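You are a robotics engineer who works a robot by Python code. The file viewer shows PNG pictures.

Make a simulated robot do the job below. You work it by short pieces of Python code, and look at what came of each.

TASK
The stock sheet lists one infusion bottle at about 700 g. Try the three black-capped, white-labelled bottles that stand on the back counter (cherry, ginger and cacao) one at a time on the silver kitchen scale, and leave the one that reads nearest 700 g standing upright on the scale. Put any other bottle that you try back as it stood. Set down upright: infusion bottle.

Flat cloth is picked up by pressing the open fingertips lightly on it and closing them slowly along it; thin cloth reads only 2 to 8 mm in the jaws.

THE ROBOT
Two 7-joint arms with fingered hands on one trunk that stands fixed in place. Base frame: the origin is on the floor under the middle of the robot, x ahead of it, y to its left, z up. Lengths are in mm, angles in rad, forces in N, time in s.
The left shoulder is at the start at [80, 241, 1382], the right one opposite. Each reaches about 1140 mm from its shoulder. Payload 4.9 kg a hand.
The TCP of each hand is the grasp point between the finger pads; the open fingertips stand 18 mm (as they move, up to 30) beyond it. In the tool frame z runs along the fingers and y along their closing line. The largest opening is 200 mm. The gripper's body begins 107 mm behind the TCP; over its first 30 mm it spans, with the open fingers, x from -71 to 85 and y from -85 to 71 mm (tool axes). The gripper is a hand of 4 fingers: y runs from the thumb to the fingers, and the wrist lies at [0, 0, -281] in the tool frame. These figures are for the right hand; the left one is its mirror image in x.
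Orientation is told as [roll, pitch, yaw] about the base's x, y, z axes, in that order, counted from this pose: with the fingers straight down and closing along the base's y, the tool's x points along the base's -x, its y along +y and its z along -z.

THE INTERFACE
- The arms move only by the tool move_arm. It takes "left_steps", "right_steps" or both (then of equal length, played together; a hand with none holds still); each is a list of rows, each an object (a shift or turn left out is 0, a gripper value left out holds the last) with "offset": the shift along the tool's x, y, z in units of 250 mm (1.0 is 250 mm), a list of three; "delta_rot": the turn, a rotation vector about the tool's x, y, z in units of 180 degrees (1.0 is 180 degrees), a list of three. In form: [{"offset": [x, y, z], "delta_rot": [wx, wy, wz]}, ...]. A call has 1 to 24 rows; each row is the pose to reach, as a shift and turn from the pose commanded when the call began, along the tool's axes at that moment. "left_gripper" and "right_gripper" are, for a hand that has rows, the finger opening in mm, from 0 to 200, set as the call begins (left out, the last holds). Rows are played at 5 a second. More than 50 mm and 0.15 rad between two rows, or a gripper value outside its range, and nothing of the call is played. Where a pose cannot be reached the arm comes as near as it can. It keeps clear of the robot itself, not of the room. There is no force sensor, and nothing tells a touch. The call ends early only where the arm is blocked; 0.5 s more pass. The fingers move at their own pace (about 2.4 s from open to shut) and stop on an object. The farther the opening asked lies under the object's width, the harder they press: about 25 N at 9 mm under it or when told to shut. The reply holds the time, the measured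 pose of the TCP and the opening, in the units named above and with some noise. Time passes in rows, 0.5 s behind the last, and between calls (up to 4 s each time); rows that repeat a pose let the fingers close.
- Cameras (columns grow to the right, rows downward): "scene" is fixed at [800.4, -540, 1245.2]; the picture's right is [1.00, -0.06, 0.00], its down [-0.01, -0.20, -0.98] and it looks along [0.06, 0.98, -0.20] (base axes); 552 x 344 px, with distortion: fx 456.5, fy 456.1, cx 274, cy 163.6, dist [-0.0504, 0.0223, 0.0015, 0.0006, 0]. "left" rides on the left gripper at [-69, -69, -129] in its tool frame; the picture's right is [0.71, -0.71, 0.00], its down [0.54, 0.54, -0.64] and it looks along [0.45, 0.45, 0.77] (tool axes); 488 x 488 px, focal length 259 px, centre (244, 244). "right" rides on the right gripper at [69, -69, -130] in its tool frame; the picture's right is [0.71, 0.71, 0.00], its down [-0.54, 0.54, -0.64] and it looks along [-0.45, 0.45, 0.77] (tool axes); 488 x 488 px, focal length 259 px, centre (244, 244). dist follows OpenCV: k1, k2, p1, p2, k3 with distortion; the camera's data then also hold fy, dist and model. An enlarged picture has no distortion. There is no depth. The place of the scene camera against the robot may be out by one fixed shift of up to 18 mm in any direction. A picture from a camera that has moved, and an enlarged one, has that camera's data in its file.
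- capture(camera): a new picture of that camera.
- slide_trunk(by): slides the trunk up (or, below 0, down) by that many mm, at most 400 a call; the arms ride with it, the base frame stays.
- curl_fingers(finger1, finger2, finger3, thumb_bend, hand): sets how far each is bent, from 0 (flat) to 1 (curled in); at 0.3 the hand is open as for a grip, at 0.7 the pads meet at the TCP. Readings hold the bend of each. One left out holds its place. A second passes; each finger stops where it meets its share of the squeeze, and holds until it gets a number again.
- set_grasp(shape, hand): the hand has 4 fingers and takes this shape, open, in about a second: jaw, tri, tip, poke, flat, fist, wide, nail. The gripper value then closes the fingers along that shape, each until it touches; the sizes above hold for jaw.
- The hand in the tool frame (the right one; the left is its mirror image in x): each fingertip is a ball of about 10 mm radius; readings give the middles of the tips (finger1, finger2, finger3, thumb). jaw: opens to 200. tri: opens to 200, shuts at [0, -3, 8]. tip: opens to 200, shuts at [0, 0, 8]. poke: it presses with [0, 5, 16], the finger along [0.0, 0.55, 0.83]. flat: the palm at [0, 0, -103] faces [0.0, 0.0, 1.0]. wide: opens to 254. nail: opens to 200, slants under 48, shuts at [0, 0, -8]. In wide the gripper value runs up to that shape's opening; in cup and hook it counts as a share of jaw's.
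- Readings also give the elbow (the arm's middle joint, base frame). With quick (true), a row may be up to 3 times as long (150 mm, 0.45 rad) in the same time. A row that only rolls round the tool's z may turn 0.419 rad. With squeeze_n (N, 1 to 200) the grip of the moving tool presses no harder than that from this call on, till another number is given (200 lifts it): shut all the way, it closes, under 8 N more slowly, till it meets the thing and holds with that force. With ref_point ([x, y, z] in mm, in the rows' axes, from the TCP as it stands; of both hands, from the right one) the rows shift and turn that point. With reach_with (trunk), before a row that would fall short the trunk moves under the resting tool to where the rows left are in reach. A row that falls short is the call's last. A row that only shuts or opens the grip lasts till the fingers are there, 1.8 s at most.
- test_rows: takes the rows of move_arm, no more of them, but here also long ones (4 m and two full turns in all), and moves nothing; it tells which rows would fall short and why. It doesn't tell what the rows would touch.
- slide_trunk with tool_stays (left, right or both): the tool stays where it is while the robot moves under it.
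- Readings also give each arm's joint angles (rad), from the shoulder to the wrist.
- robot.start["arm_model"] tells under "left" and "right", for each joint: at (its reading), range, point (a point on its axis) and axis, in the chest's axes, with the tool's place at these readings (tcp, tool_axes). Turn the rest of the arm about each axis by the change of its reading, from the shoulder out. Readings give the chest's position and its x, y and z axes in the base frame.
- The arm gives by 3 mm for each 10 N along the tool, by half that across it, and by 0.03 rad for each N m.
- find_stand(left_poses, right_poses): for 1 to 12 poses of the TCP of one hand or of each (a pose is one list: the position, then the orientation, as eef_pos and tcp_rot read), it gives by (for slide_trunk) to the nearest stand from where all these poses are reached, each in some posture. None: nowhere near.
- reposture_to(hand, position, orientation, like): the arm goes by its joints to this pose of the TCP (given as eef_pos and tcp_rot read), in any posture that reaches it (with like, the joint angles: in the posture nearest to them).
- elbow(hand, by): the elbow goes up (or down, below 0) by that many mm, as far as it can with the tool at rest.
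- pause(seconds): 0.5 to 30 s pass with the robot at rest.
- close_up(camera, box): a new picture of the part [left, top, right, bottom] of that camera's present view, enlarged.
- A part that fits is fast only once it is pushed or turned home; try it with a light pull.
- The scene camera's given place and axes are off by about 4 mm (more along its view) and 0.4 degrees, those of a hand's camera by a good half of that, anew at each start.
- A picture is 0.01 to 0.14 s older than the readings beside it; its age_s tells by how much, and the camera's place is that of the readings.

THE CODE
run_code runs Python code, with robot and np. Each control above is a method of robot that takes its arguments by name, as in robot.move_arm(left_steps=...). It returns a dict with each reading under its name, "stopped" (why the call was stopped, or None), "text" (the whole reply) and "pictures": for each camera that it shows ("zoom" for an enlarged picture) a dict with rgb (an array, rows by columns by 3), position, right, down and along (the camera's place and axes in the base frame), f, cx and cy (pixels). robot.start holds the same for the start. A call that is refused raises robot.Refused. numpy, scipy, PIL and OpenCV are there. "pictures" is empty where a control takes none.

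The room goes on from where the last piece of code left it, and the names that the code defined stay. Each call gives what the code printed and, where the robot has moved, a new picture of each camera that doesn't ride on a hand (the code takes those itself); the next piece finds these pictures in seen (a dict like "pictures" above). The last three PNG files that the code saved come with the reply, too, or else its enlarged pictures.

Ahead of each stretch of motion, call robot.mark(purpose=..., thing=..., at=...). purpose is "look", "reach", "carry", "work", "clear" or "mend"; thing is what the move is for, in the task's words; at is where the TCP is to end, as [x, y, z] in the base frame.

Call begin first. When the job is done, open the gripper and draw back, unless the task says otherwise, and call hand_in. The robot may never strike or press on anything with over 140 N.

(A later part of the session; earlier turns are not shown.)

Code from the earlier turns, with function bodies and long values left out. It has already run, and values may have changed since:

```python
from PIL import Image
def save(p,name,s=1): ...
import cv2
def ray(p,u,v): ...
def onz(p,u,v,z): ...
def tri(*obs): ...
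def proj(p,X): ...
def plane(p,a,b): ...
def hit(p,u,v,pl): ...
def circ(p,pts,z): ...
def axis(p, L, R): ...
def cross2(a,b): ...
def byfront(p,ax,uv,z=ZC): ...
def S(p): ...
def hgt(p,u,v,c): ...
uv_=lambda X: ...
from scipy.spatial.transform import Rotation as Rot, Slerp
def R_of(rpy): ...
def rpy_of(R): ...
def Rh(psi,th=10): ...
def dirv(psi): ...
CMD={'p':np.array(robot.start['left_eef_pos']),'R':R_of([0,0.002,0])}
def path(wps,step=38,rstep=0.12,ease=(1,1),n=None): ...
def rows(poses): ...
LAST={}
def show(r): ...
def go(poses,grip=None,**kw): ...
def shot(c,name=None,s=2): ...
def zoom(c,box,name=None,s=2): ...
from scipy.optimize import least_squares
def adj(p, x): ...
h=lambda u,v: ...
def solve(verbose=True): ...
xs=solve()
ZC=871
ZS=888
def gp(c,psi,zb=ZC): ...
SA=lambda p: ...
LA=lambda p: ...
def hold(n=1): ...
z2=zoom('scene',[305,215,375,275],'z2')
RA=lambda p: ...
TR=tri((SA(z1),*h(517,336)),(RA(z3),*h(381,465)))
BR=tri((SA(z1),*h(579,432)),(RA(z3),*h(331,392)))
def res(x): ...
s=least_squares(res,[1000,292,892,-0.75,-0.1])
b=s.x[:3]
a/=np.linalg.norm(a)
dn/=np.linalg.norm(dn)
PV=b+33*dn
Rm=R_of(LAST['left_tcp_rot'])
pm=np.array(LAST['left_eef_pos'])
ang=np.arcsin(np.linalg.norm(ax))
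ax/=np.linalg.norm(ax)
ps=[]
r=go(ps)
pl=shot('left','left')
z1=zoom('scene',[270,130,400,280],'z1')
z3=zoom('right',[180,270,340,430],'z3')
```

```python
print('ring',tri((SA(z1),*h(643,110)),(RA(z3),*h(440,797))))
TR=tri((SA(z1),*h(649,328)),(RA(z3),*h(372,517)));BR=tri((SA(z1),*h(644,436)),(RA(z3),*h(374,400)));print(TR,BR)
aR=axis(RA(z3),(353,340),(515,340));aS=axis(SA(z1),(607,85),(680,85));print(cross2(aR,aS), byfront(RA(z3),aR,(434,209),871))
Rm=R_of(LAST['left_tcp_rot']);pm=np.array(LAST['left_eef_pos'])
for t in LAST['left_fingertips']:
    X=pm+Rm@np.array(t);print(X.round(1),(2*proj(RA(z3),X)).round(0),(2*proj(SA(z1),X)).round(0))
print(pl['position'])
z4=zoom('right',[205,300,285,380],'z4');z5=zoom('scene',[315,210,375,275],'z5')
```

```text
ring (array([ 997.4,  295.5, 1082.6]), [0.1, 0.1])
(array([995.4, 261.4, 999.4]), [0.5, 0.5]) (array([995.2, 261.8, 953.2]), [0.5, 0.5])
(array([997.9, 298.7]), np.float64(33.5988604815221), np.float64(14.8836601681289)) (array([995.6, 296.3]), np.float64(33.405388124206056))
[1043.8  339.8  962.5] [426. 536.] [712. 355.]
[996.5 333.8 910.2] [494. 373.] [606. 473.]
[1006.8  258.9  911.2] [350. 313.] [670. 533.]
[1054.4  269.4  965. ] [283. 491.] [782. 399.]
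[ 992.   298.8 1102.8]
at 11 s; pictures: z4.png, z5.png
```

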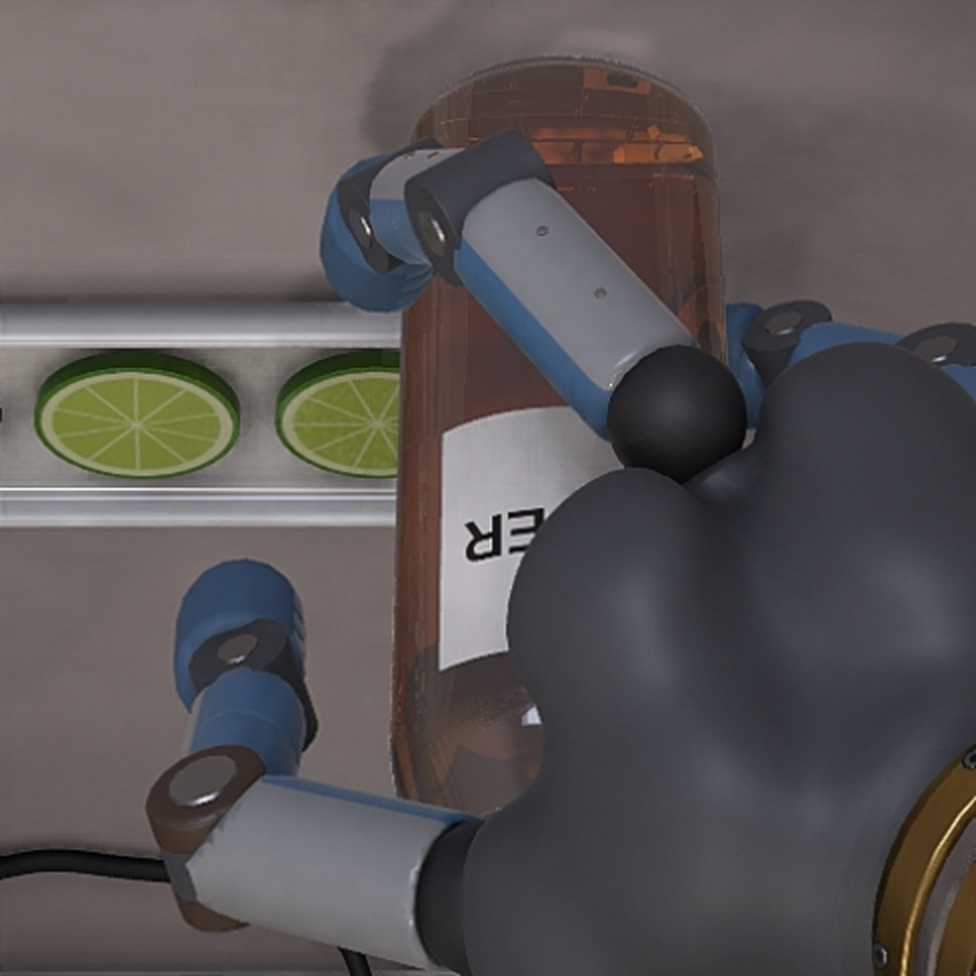

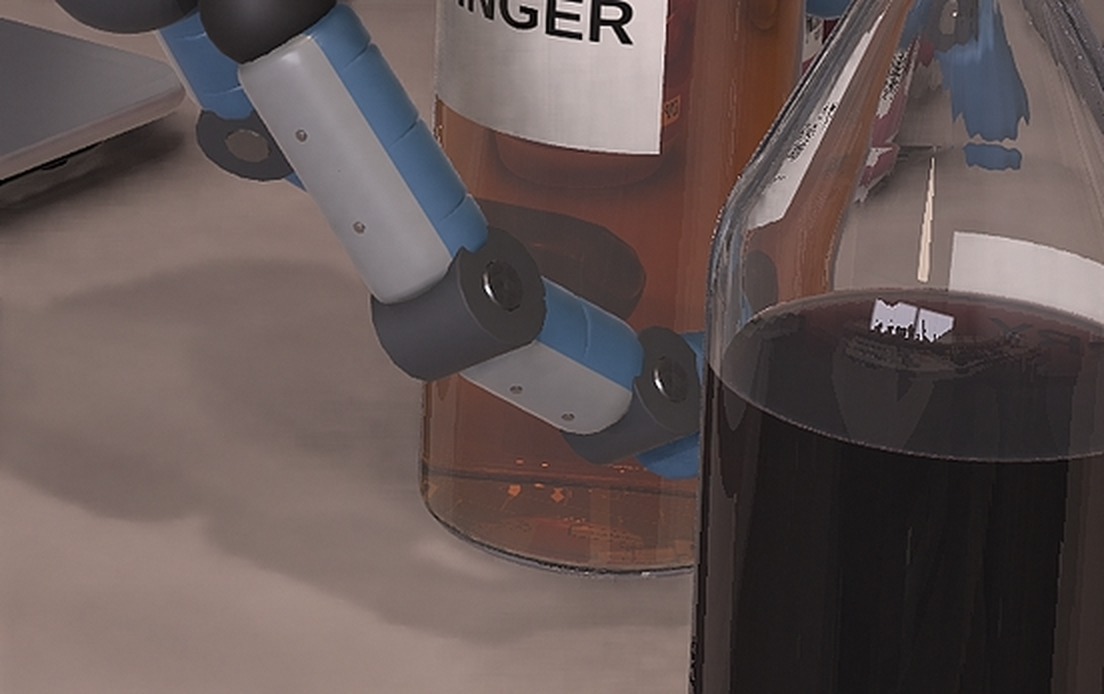

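```python
def Rp(psi,th=27):
    ps,t=np.radians([psi,th])
    z=np.array([np.cos(t)*np.cos(ps),np.cos(t)*np.sin(ps),-np.sin(t)])
    w=np.array([np.sin(t)*np.cos(ps),np.sin(t)*np.sin(ps),np.cos(t)])
    return np.c_[-w,np.cross(z,-w),z]
def show(r):
    LAST.update(r)
    R=R_of(r['left_tcp_rot']);z=R[:,2]
    print('t',r['t'],'stopped',r['stopped'],'pos',r['left_eef_pos'],'err',(np.array(r['left_eef_pos'])-CMD['p']).round(1),
      'yaw/tilt/roll',np.degrees([np.arctan2(z[1],z[0]),-np.arcsin(z[2]),np.arcsin(R[2,1])]).round(1),'open',r['left_opening'],r['left_shape'])
    print(' tips',r['left_fingertips'],'bend',r['left_bend'])
    print(' q',r['left_joint angles'],'elbow',r['left_elbow'],'chest',r['chest position'])
def finger(rt):
    T=[20,51,81,110,146]
    pts=np.array([[60,-105],[np.interp(rt,T,[66,79,89,97,108]),np.interp(rt,T,[-44,-45,-48,-52,-62])],[np.interp(rt,T,[42,67,89,109,135]),np.interp(rt,T,[-10,-10,-12,-15,-30])],[rt+3,np.interp(rt,T,[8,8,8,8,-8])]])
    return np.concatenate([np.linspace(pts[i],pts[i+1],5) for i in range(3)])
def handpts(r13,r24):
    S_=[]
    for d,rt in [((-1,0),r13),((1,0),r13),((0,1),r24),((0,-1),r24)]:
        S_+=[(d[0]*q,d[1]*q,z,14) for q,z in finger(rt)]+[(d[0]*45,d[1]*45,-128,26)]
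    S_+=[(0,0,-150,48),(0,0,-200,35),(0,0,-245,45),(0,0,-281,50),(-75,-75,-135,20)]
    return np.array(S_,float)
PROF=np.array([[33,0],[33,140],[24,160],[12,182],[12,212],[15,213],[15,234],[0,234]])
PF=np.concatenate([np.linspace(PROF[i],PROF[i+1],30) for i in range(len(PROF)-1)])
def clear(poses,r13,r24,bots):
    Hs=handpts(r13,r24);out={}
    for n,c in bots.items():
        m=[]
        for p,R in poses:
            X=p+Hs[:,:3]@R.T;q=np.c_[np.linalg.norm(X[:,:2]-c[:2],axis=1),X[:,2]-(c[2] if len(c)>2 else ZC)]
            d=np.linalg.norm(q[:,None]-PF[None],axis=2).min(1)
            ins=(q[:,1]<234)&(q[:,0]<np.interp(q[:,1],PROF[:-1,1],PROF[:-1,0]))
            m.append(int((np.where(ins,-d,d)-Hs[:,3]).min()))
        out[n]=m
    out['counter']=[int(((p+Hs[:,:3]@R.T)[:,2]-Hs[:,3]).min()-ZC) for p,R in poses]
    for k,v in out.items():print(' ',k,v)
HN=200
def npose(c,psi,zb=ZC,back=0,up=0,th=27):
    R=Rp(psi,th);return (np.r_[c,zb+HN+up]-8*R[:,2]-back*dirv(psi),R)
def mid(Ra,Rb,t): return Slerp([0,1],Rot.from_matrix([Ra,Rb]))(t).as_matrix()
GN=np.array([997,296.3])
pre=npose(GN,8,back=85,up=15)
ps=hold(2)+path([(CMD['p']-55*dirv(8)+[0,0,30],CMD['R']),(CMD['p']-112*dirv(8)+[0,0,85],mid(CMD['R'],pre[1],0.4)),pre],step=30,rstep=0.11)
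print(len(ps),pre[0]);clear(ps,78,78,{'g':GN});clear([pre],146,110,{'g':GN})
print(robot.test_rows(left_steps=rows(ps))['text'])
```

```text
15 [ 905.76853168  283.47825329 1089.631924  ]
  g [-12, -12, -8, 5, 11, 11, 21, 29, 24, 21, 24, 34, 41, 46, 48]
  counter [8, 8, 12, 21, 36, 50, 62, 75, 85, 96, 106, 116, 123, 127, 128]
  g [108]
  counter [75]
every row is in reach
left fingertips at the last pose, as now bent (base frame): [[934.0, 288.0, 1130.0], [906.0, 336.0, 1086.0], [889.0, 281.0, 1038.0], [919.0, 235.0, 1085.0]]
at 11 s; pictures: scene
```

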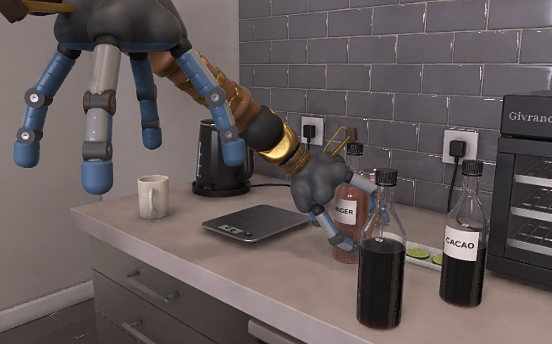

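```python
robot.mark(purpose='mend',thing='ginger infusion bottle',at=pre[0].round(0).tolist())
r=go(ps,grip=134)
r=robot.set_grasp(shape='tip',hand='left');show(r)
pl=shot('left','left');z1=zoom('scene',[220,60,420,280],'z1');z3=zoom('right',[150,260,370,480])
```

```text
t 15.5 stopped None pos [904.0, 283.7, 1088.1] err [-1.8  0.2 -1.5] yaw/tilt/roll [ 8.2 27.3 -0.3] open 133.8 jaw
 tips [[-77.8, -0.2, 7.7], [0.0, 76.8, 7.5], [76.8, 0.6, 8.6], [-0.7, -77.2, 7.7]] bend [0.43, 0.43, 0.43, 0.43]
 q [-0.878, 1.34, 1.74, 1.822, -0.262, -0.878, 0.283] elbow [388.4, -67.0, 1269.7] chest [6.6, -1.9, 1382.2]
t 16.4 stopped None pos [904.0, 283.7, 1088.2] err [-1.8  0.2 -1.4] yaw/tilt/roll [ 8.  27.3 -0.3] open 195.5 tip
 tips [[-139.3, 0.3, -7.7], [0.3, 108.9, 7.9], [139.7, 0.4, -8.2], [-0.1, -107.4, 9.3]] bend [0.05, 0.3, 0.07, 0.31]
 q [-0.878, 1.34, 1.74, 1.822, -0.264, -0.878, 0.283] elbow [388.4, -67.0, 1269.7] chest [6.6, -1.9, 1382.2]
at 16 s; pictures: scene, left.png, z1.png
```

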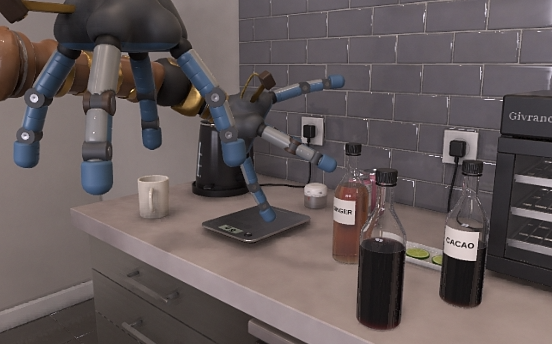

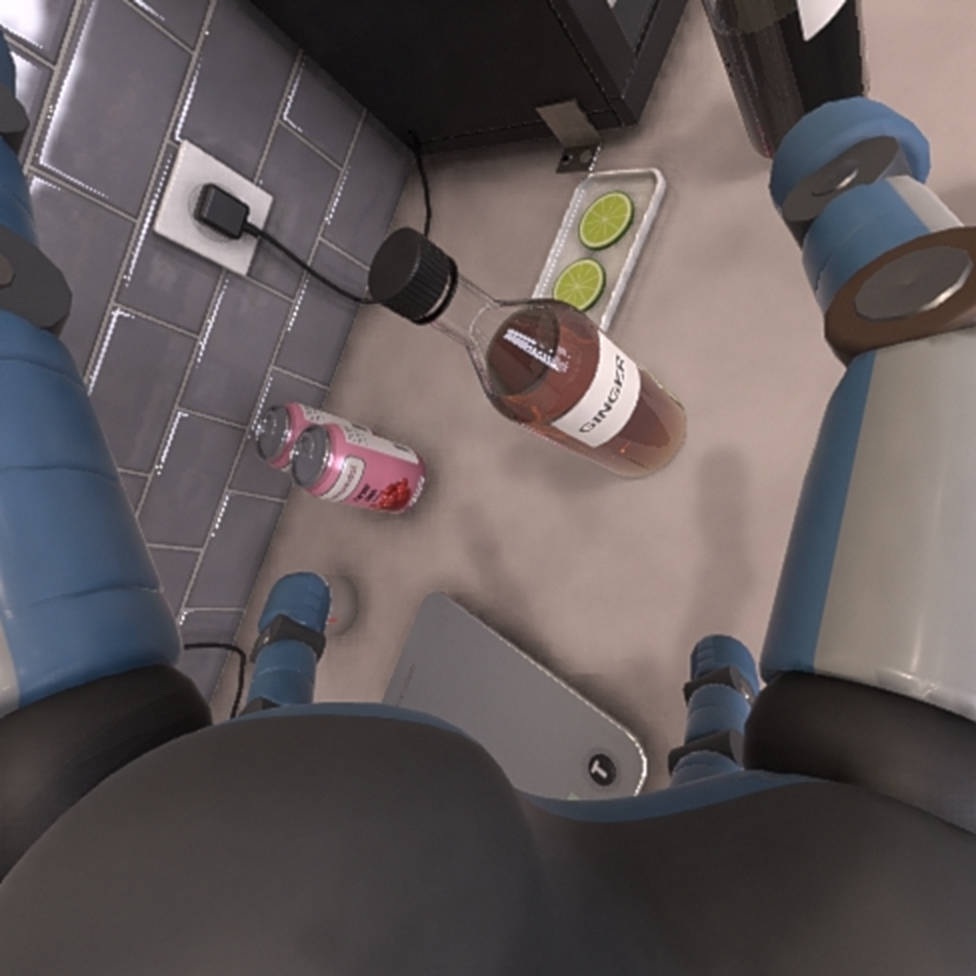

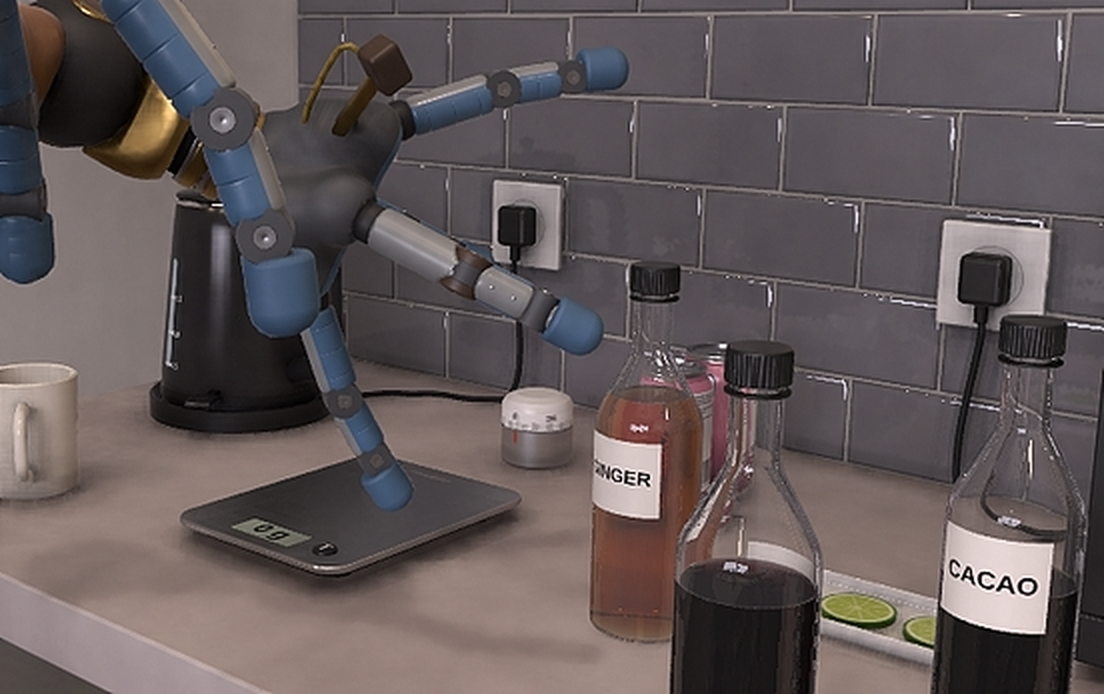

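```python
zl=zoom('left',[170,100,270,200],'zl');zs=zoom('scene',[325,135,385,185],'zs')
for nm,pp in (('zl',LA(zl)),('zs',SA(zs))):
    print(nm,[(2*proj(pp,np.r_[GN,ZC+hh])).round(0) for hh in (234,214,200)])
def overlay(p,c,zb,name):
    im=np.array(Image.fromarray(p['rgb']).resize((p['rgb'].shape[1]*2,p['rgb'].shape[0]*2),Image.LANCZOS))
    for rr,hh in [(15.2,234),(15.2,218.5),(15,214),(11.5,200),(33,0),(33,135)]:
        for t in np.linspace(0,2*np.pi,40):
            u,v=2*proj(p,[c[0]+rr*np.cos(t),c[1]+rr*np.sin(t),zb+hh])
            if abs(u)<5000 and abs(v)<5000: cv2.circle(im,(int(round(u)),int(round(v))),1,(0,255,0),-1)
    Image.fromarray(im).save(name+'.png')
overlay(LA(zl),GN,ZC,'zl');overlay(SA(zs),GN,ZC,'zs')
```

```text
zl [array([217., 246.]), array([407., 377.]), array([524., 458.])]
zs [array([554., 100.]), array([548., 243.]), array([544., 343.])]
at 16 s; pictures: zl.png, zs.png
```

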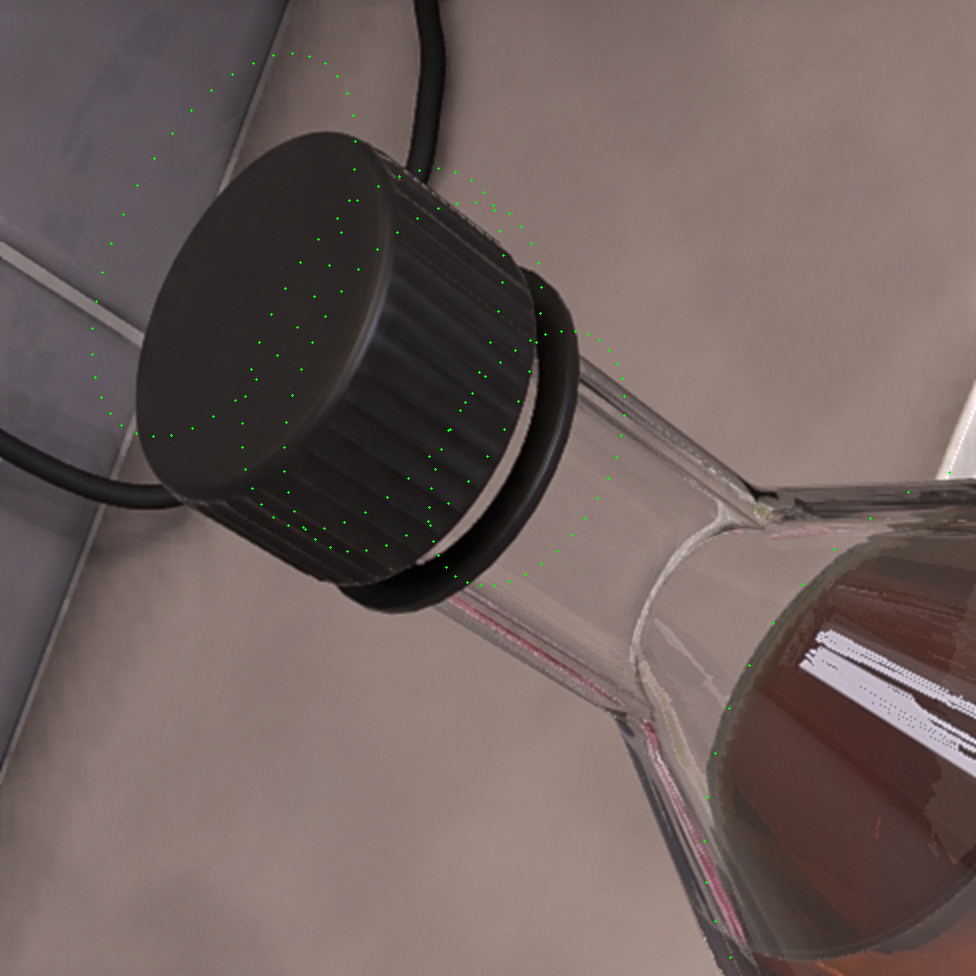

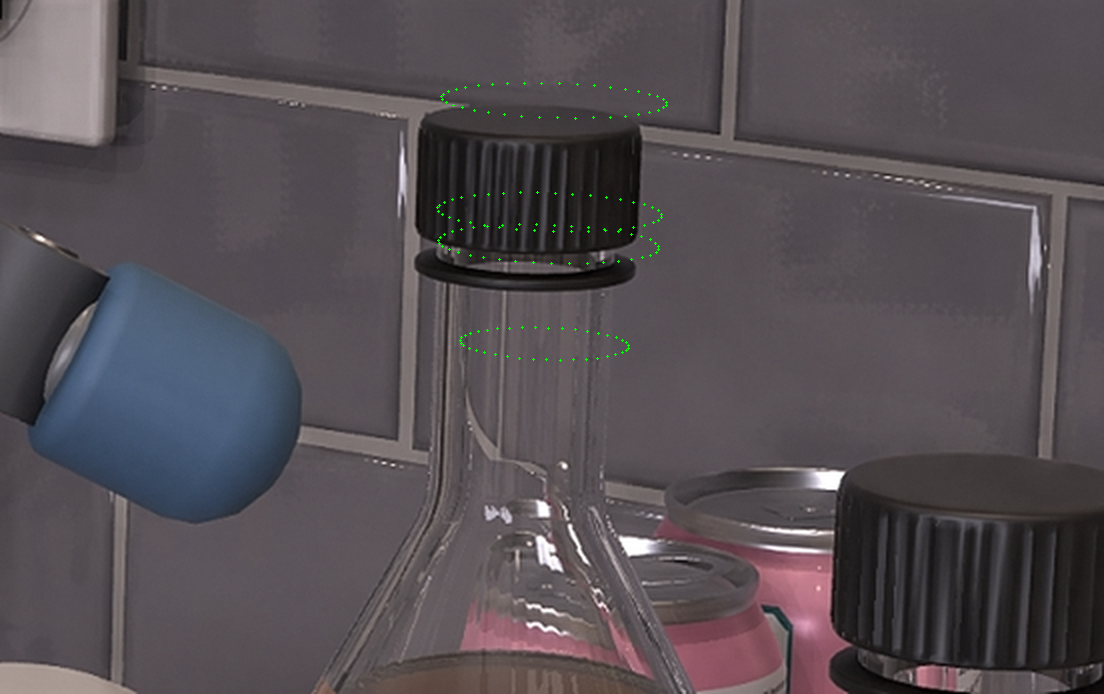

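```python
ct=tri((LA(zl),*h(262,315)),(SA(zs),*h(529,120)));print(ct)
rg=tri((LA(zl),*h(452,440)),(SA(zs),*h(525,268)));print(rg)
GN=(ct[0][:2]+rg[0][:2])/2
HN=round(rg[0][2]-ZC-14,1);print(GN,HN)
g=npose(GN,8)
robot.mark(purpose='reach',thing='ginger infusion bottle',at=g[0].round(0).tolist())
r=go(path([g],step=18),grip=56)
pl=shot('left','left');zl=zoom('left',[150,130,330,310]);overlay(LA(zl),GN,ZC-3,'zl');zs=zoom('scene',[300,120,400,200],'zs')
```

```text
(array([ 993.4,  296.8, 1101.5]), [0.7, 0.7])
(array([ 993.6,  296.6, 1081. ]), [0.7, 0.7])
[993.5 296.7] 196.0
t 18.5 stopped None pos [985.1, 296.6, 1070.2] err [-1.3  0.9 -0.4] yaw/tilt/roll [ 8.3 26.6  0.2] open 77.9 tip
 tips [[-146.4, 0.1, -13.2], [0.2, 43.1, 9.1], [145.8, -0.1, -13.2], [0.0, -57.1, 9.6]] bend [0.0, 0.56, 0.0, 0.52]
 q [-0.726, 1.335, 1.721, 1.538, -0.291, -0.737, 0.298] elbow [433.0, -15.8, 1272.9] chest [8.2, -1.1, 1383.9]
at 19 s; pictures: scene, left.png, zl.png, zs.png
```

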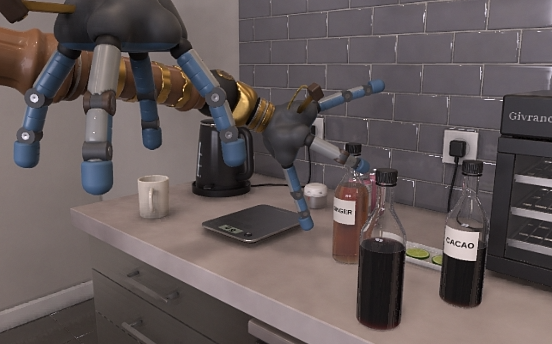

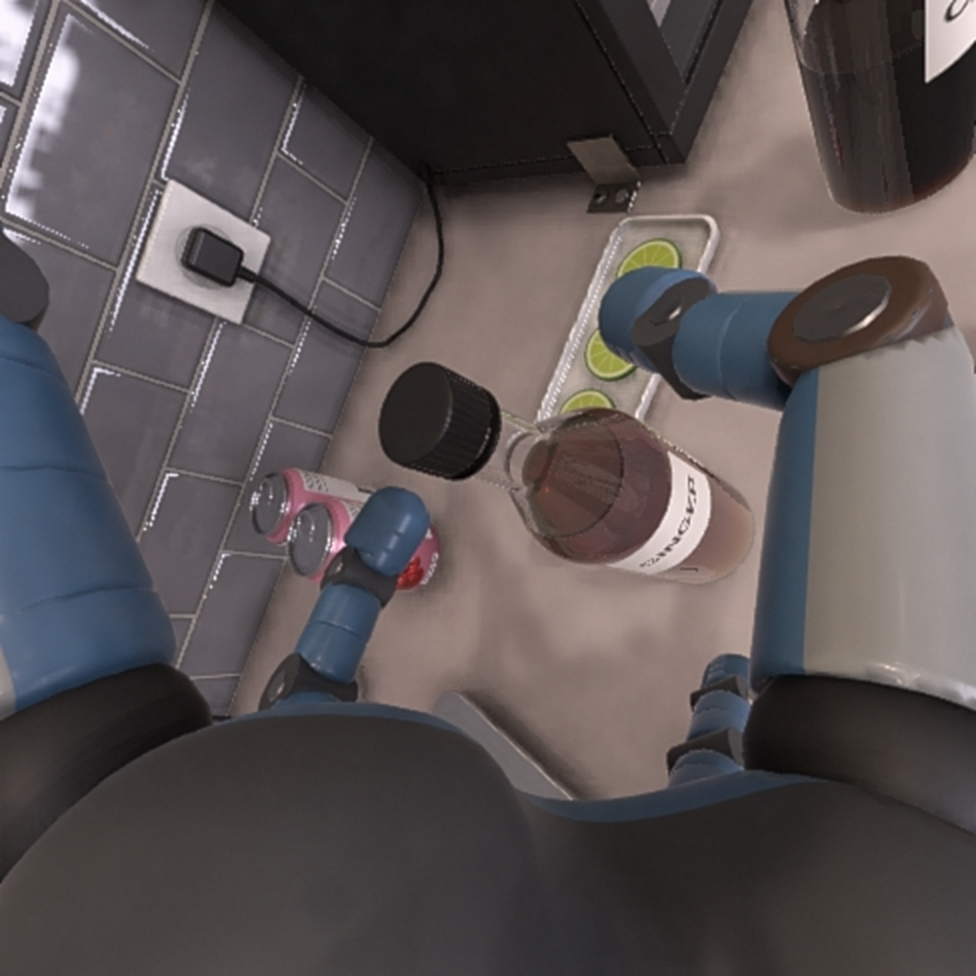

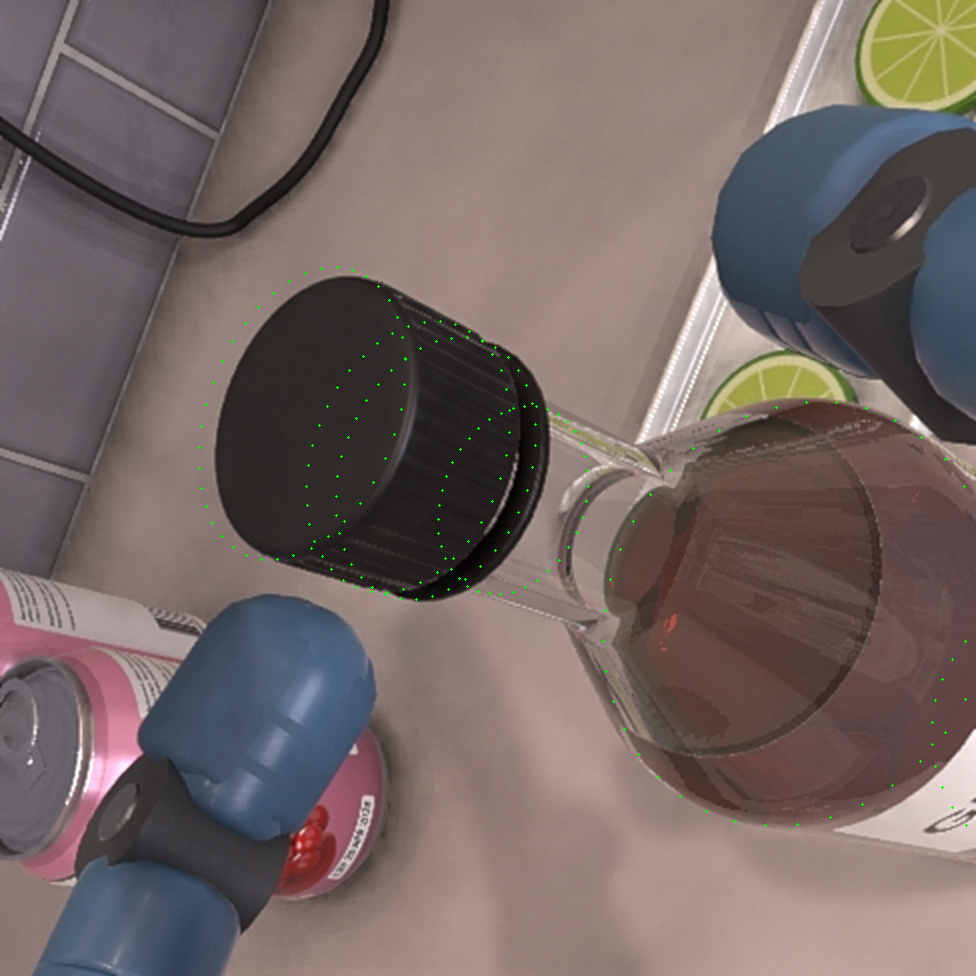

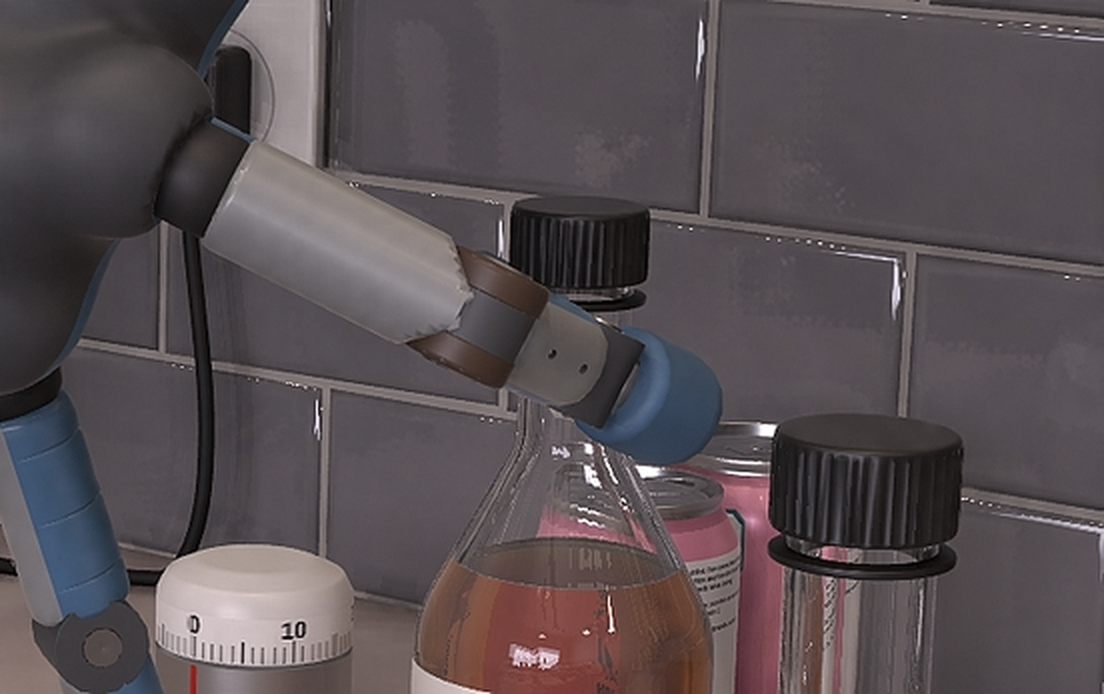

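```python
r=go(hold(1),grip=0)
pl=shot('left');zl=zoom('left',[150,130,330,310]);overlay(LA(zl),GN,ZC-3.5,'zl');zs=zoom('scene',[280,120,420,280]);overlay(SA(zs),GN,ZC-3.5,'zs')
```

```text
t 21.5 stopped None pos [985.1, 296.2, 1070.0] err [-1.3  0.5 -0.6] yaw/tilt/roll [ 8.2 26.7  0.2] open 19.7 tip
 tips [[-122.4, -0.8, 3.4], [0.4, 16.3, 7.8], [123.3, 0.6, 2.6], [-0.4, -20.9, 7.2]] bend [0.21, 0.68, 0.21, 0.65]
 q [-0.728, 1.335, 1.721, 1.539, -0.291, -0.735, 0.3] elbow [433.3, -14.9, 1272.4] chest [8.4, -1.0, 1383.9]
at 21 s; pictures: scene, zl.png, zs.png
```

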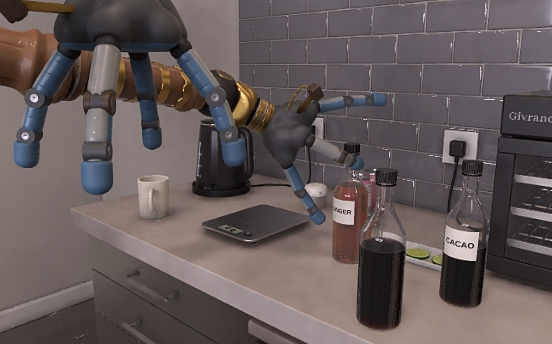

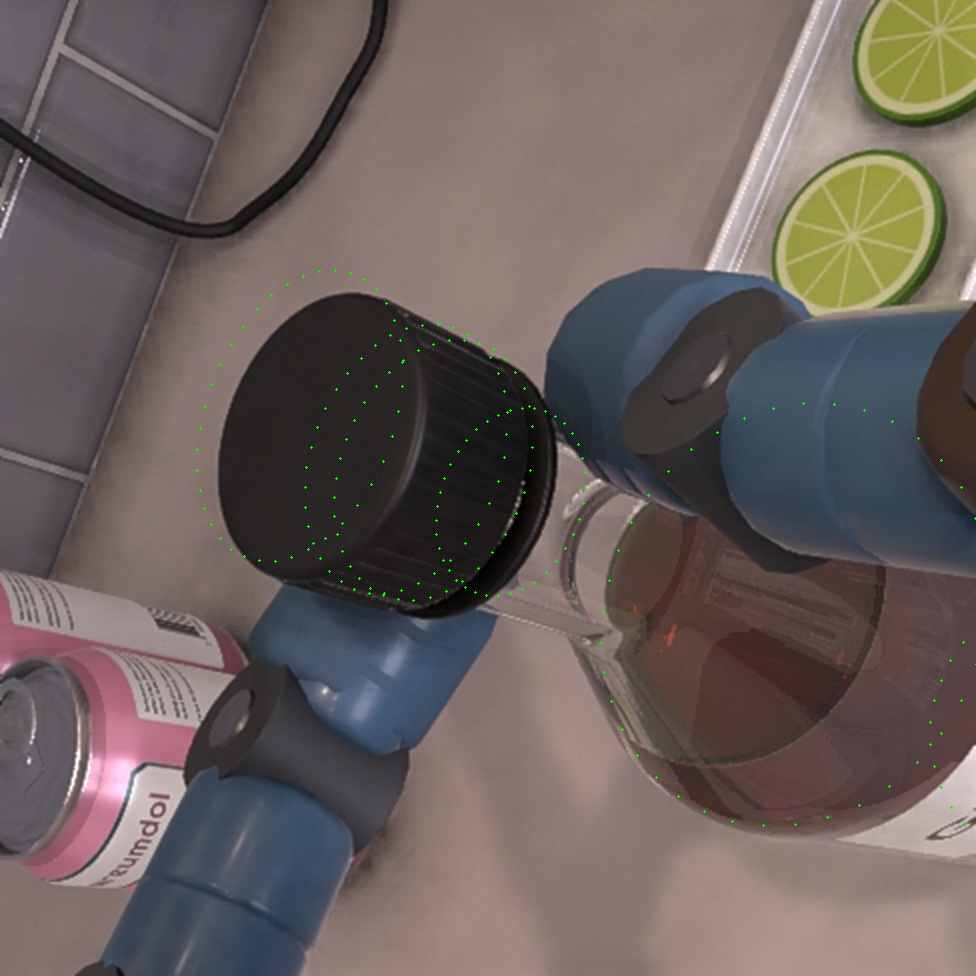

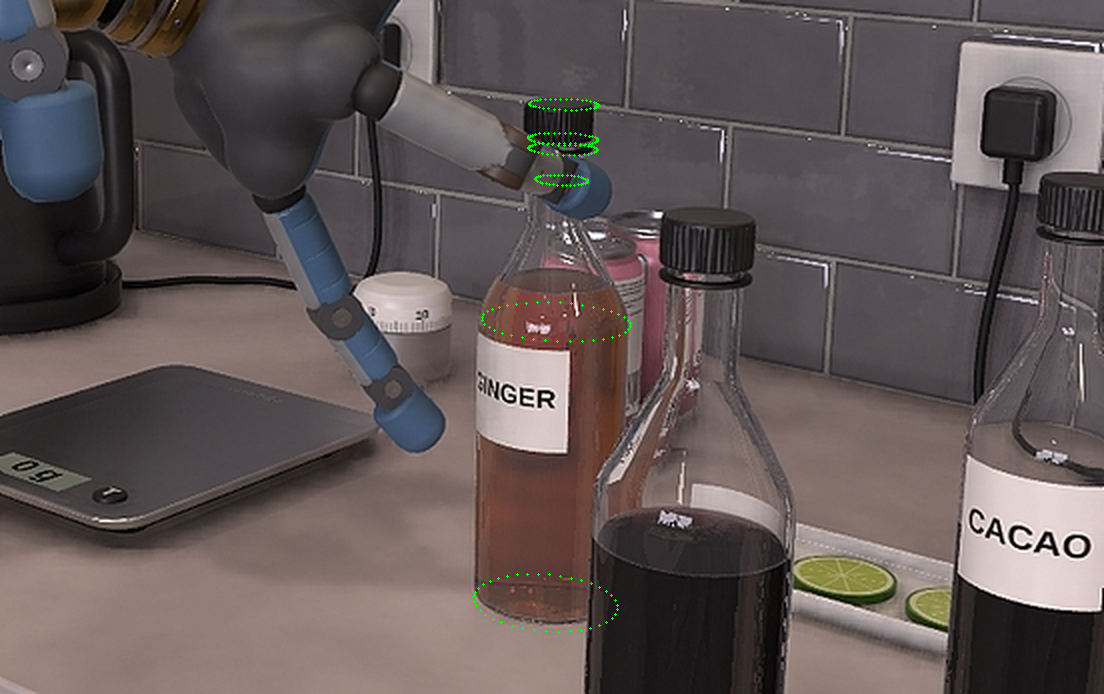

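```python
SC=np.array([815.,488.])
robot.mark(purpose='carry',thing='ginger infusion bottle',at=npose(SC,8,ZS)[0].round(0).tolist())
r=go(path([npose(GN,8,up=50)],step=14))
pl=shot('left');zl=zoom('left',[150,130,400,380]);overlay(LA(zl),GN,ZC-3.5+50,'zl');zs=zoom('scene',[280,100,420,280]);overlay(SA(zs),GN,ZC-3.5+50,'zs')
```

```text
t 23.2 stopped None pos [984.8, 295.6, 1120.4] err [-1.6 -0.1 -0.2] yaw/tilt/roll [ 8.1 26.8  0.2] open 19.8 tip
 tips [[-116.8, -0.8, 5.9], [1.4, 14.9, 7.2], [114.9, -0.2, 5.4], [0.6, -20.1, 6.7]] bend [0.26, 0.68, 0.27, 0.65]
 q [-0.738, 1.407, 1.689, 1.588, -0.384, -0.773, 0.332] elbow [431.9, -27.9, 1308.0] chest [8.4, -0.3, 1384.0]
at 23 s; pictures: scene, zl.png, zs.png
```

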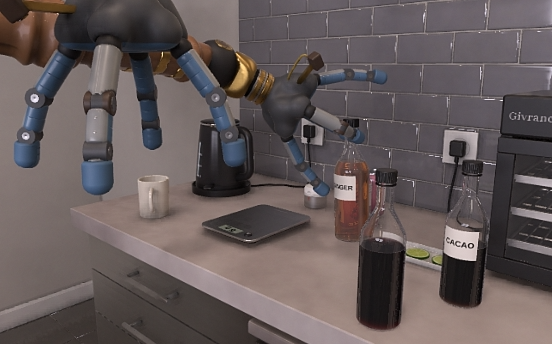

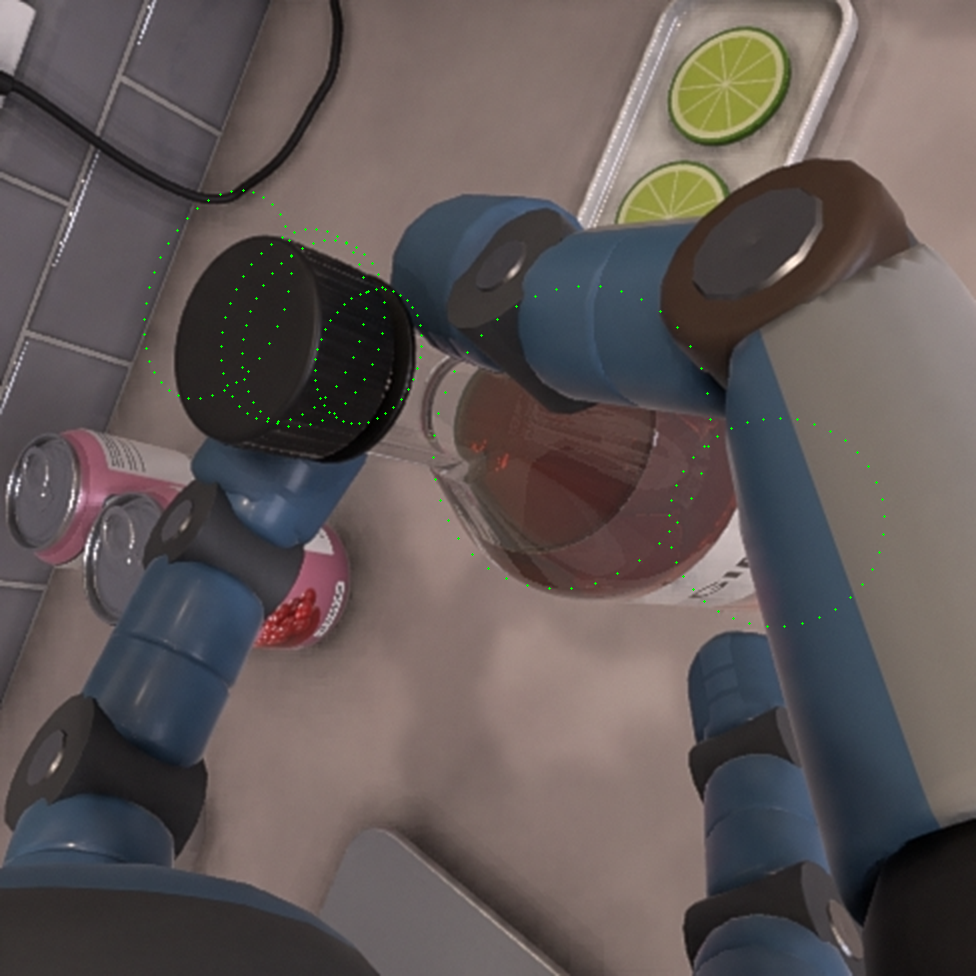

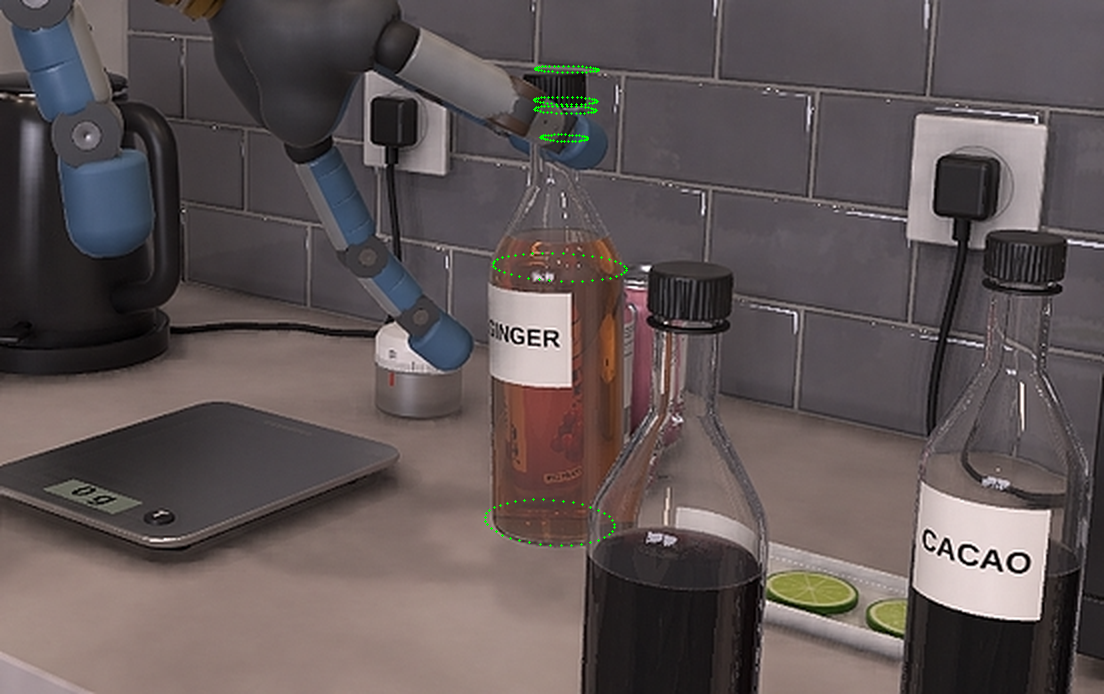

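```python
zl2=zoom('left',[150,130,400,380]);overlay(LA(zl2),GN,ZC-3.5+50,'zl')
zs2=zoom('scene',[320,105,380,165],'zs')
zr=zoom('right',[200,360,340,488],'zr')
print(np.abs(zl2['rgb'].astype(int)-zl['rgb']).mean())
print(robot.test_rows(left_steps=rows(hold(1)))['text'])
```

```text
2.9096051128728835
every row is in reach
left fingertips at the last pose, as now bent (base frame): [[1042.0, 304.0, 1221.0], [988.0, 312.0, 1115.0], [939.0, 289.0, 1015.0], [994.0, 277.0, 1117.0]]
at 23 s; pictures: scene, zl.png, zs.png, zr.png
```

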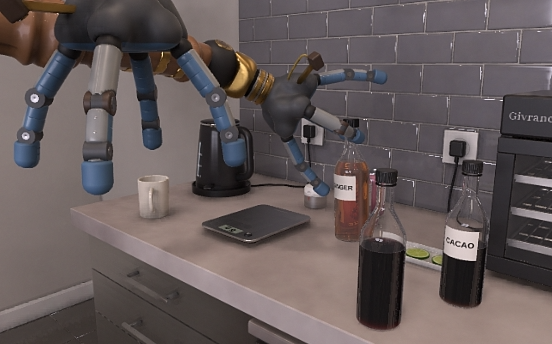

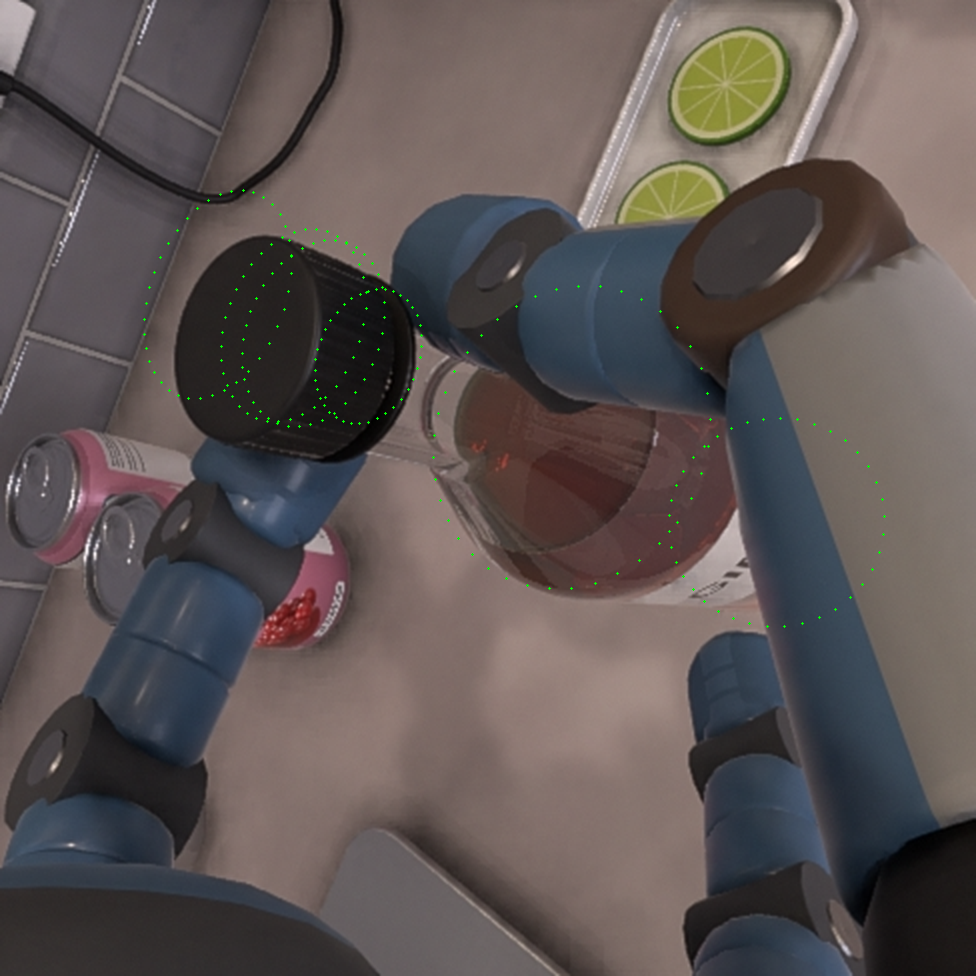

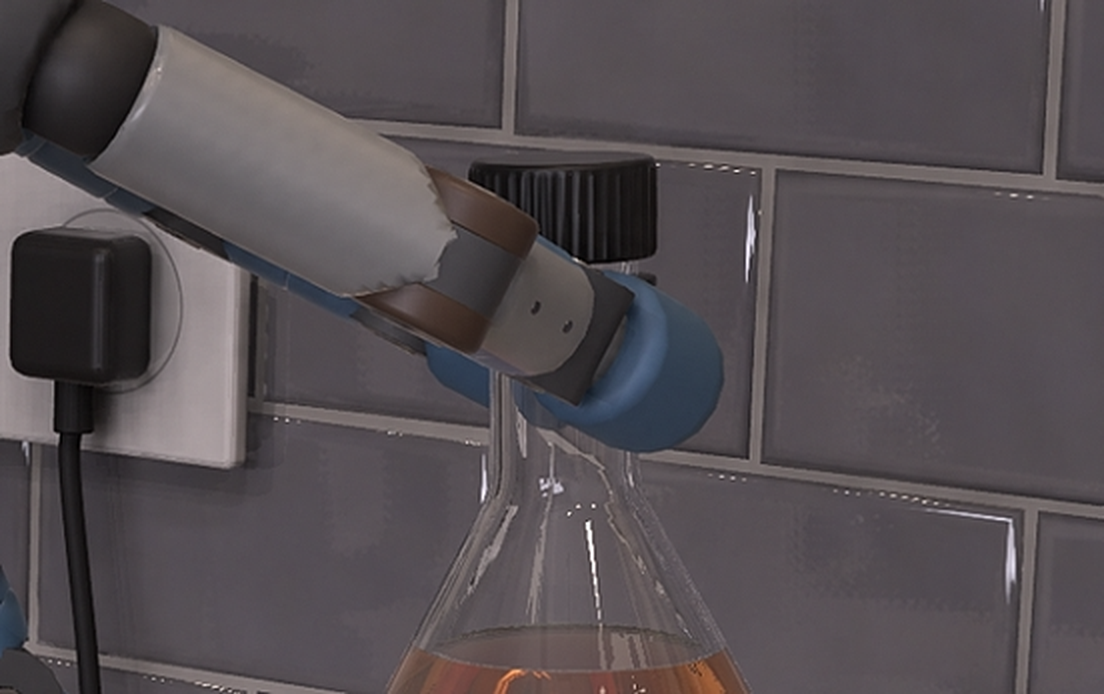

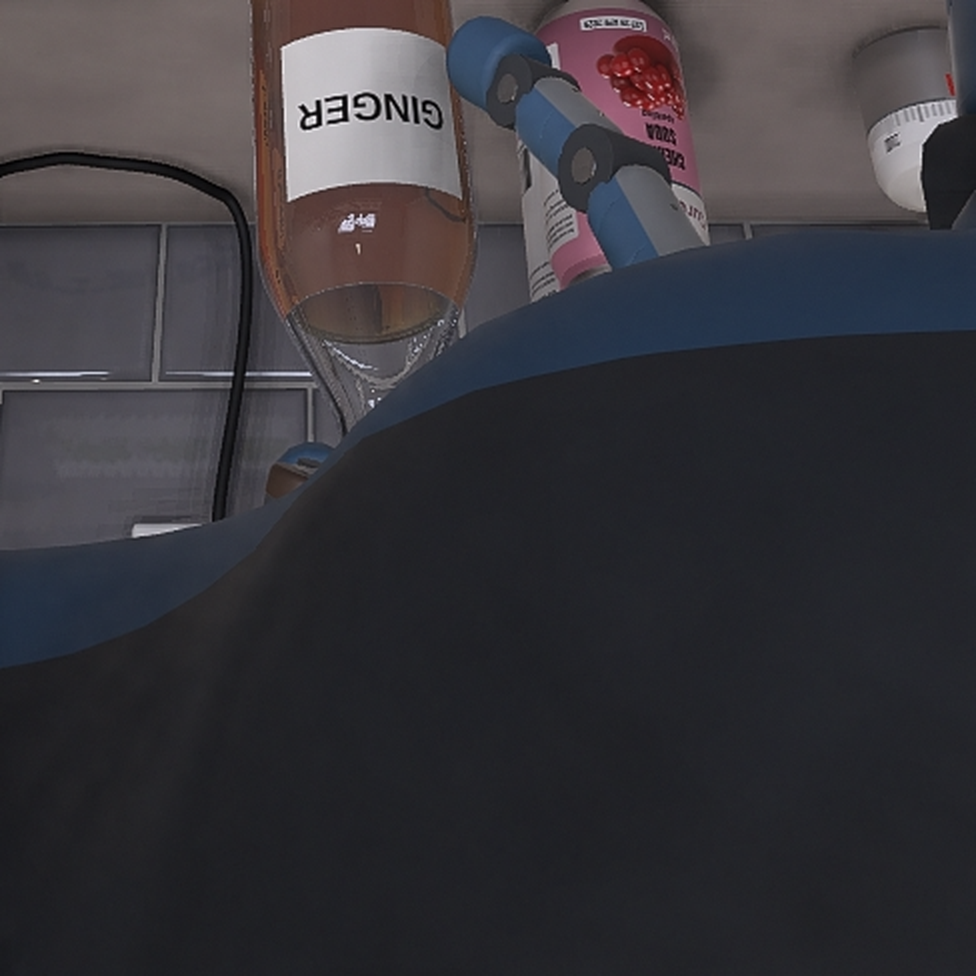

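```python
PS=18
ps=path([npose((GN+SC)/2,13,up=56),npose(SC+[12,-13],PS,ZS,up=26),npose(SC,PS,ZS,up=10)],step=30,rstep=0.1)
ps+=[npose(SC,PS,ZS,up=5),npose(SC,PS,ZS,up=1.5),npose(SC,PS,ZS,up=0)]
print(len(ps),[p.round(0).tolist() for p,R in ps])
r=go(ps)
zl=zoom('left',[150,130,400,380]);overlay(LA(zl),SC,ZS-3.5,'zl');zs=zoom('scene',[190,110,340,260]);overlay(SA(zs),SC,ZS-3.5,'zs')
```

```text
15 [[980.0, 303.0, 1122.0], [966.0, 318.0, 1124.0], [946.0, 338.0, 1126.0], [927.0, 359.0, 1126.0], [907.0, 380.0, 1127.0], [887.0, 401.0, 1126.0], [868.0, 422.0, 1125.0], [848.0, 443.0, 1122.0], [829.0, 463.0, 1117.0], [816.0, 477.0, 1110.0], [811.0, 483.0, 1102.0], [808.0, 486.0, 1098.0], [808.0, 486.0, 1093.0], [808.0, 486.0, 1089.0], [808.0, 486.0, 1088.0]]
t 26.6 stopped None pos [806.1, 485.4, 1089.2] err [-2.1 -0.4  1.6] yaw/tilt/roll [17.6 26.9 -0.2] open 18.3 tip
 tips [[-116.8, -0.8, 5.9], [-1.0, 15.0, 8.9], [114.9, -0.2, 5.4], [-0.8, -19.3, 7.3]] bend [0.26, 0.68, 0.27, 0.65]
 q [-0.651, 1.293, 1.758, 1.997, -0.169, -1.105, 0.199] elbow [448.0, 11.8, 1253.6] chest [7.3, -0.6, 1382.1]
at 27 s; pictures: scene, zl.png, zs.png
```

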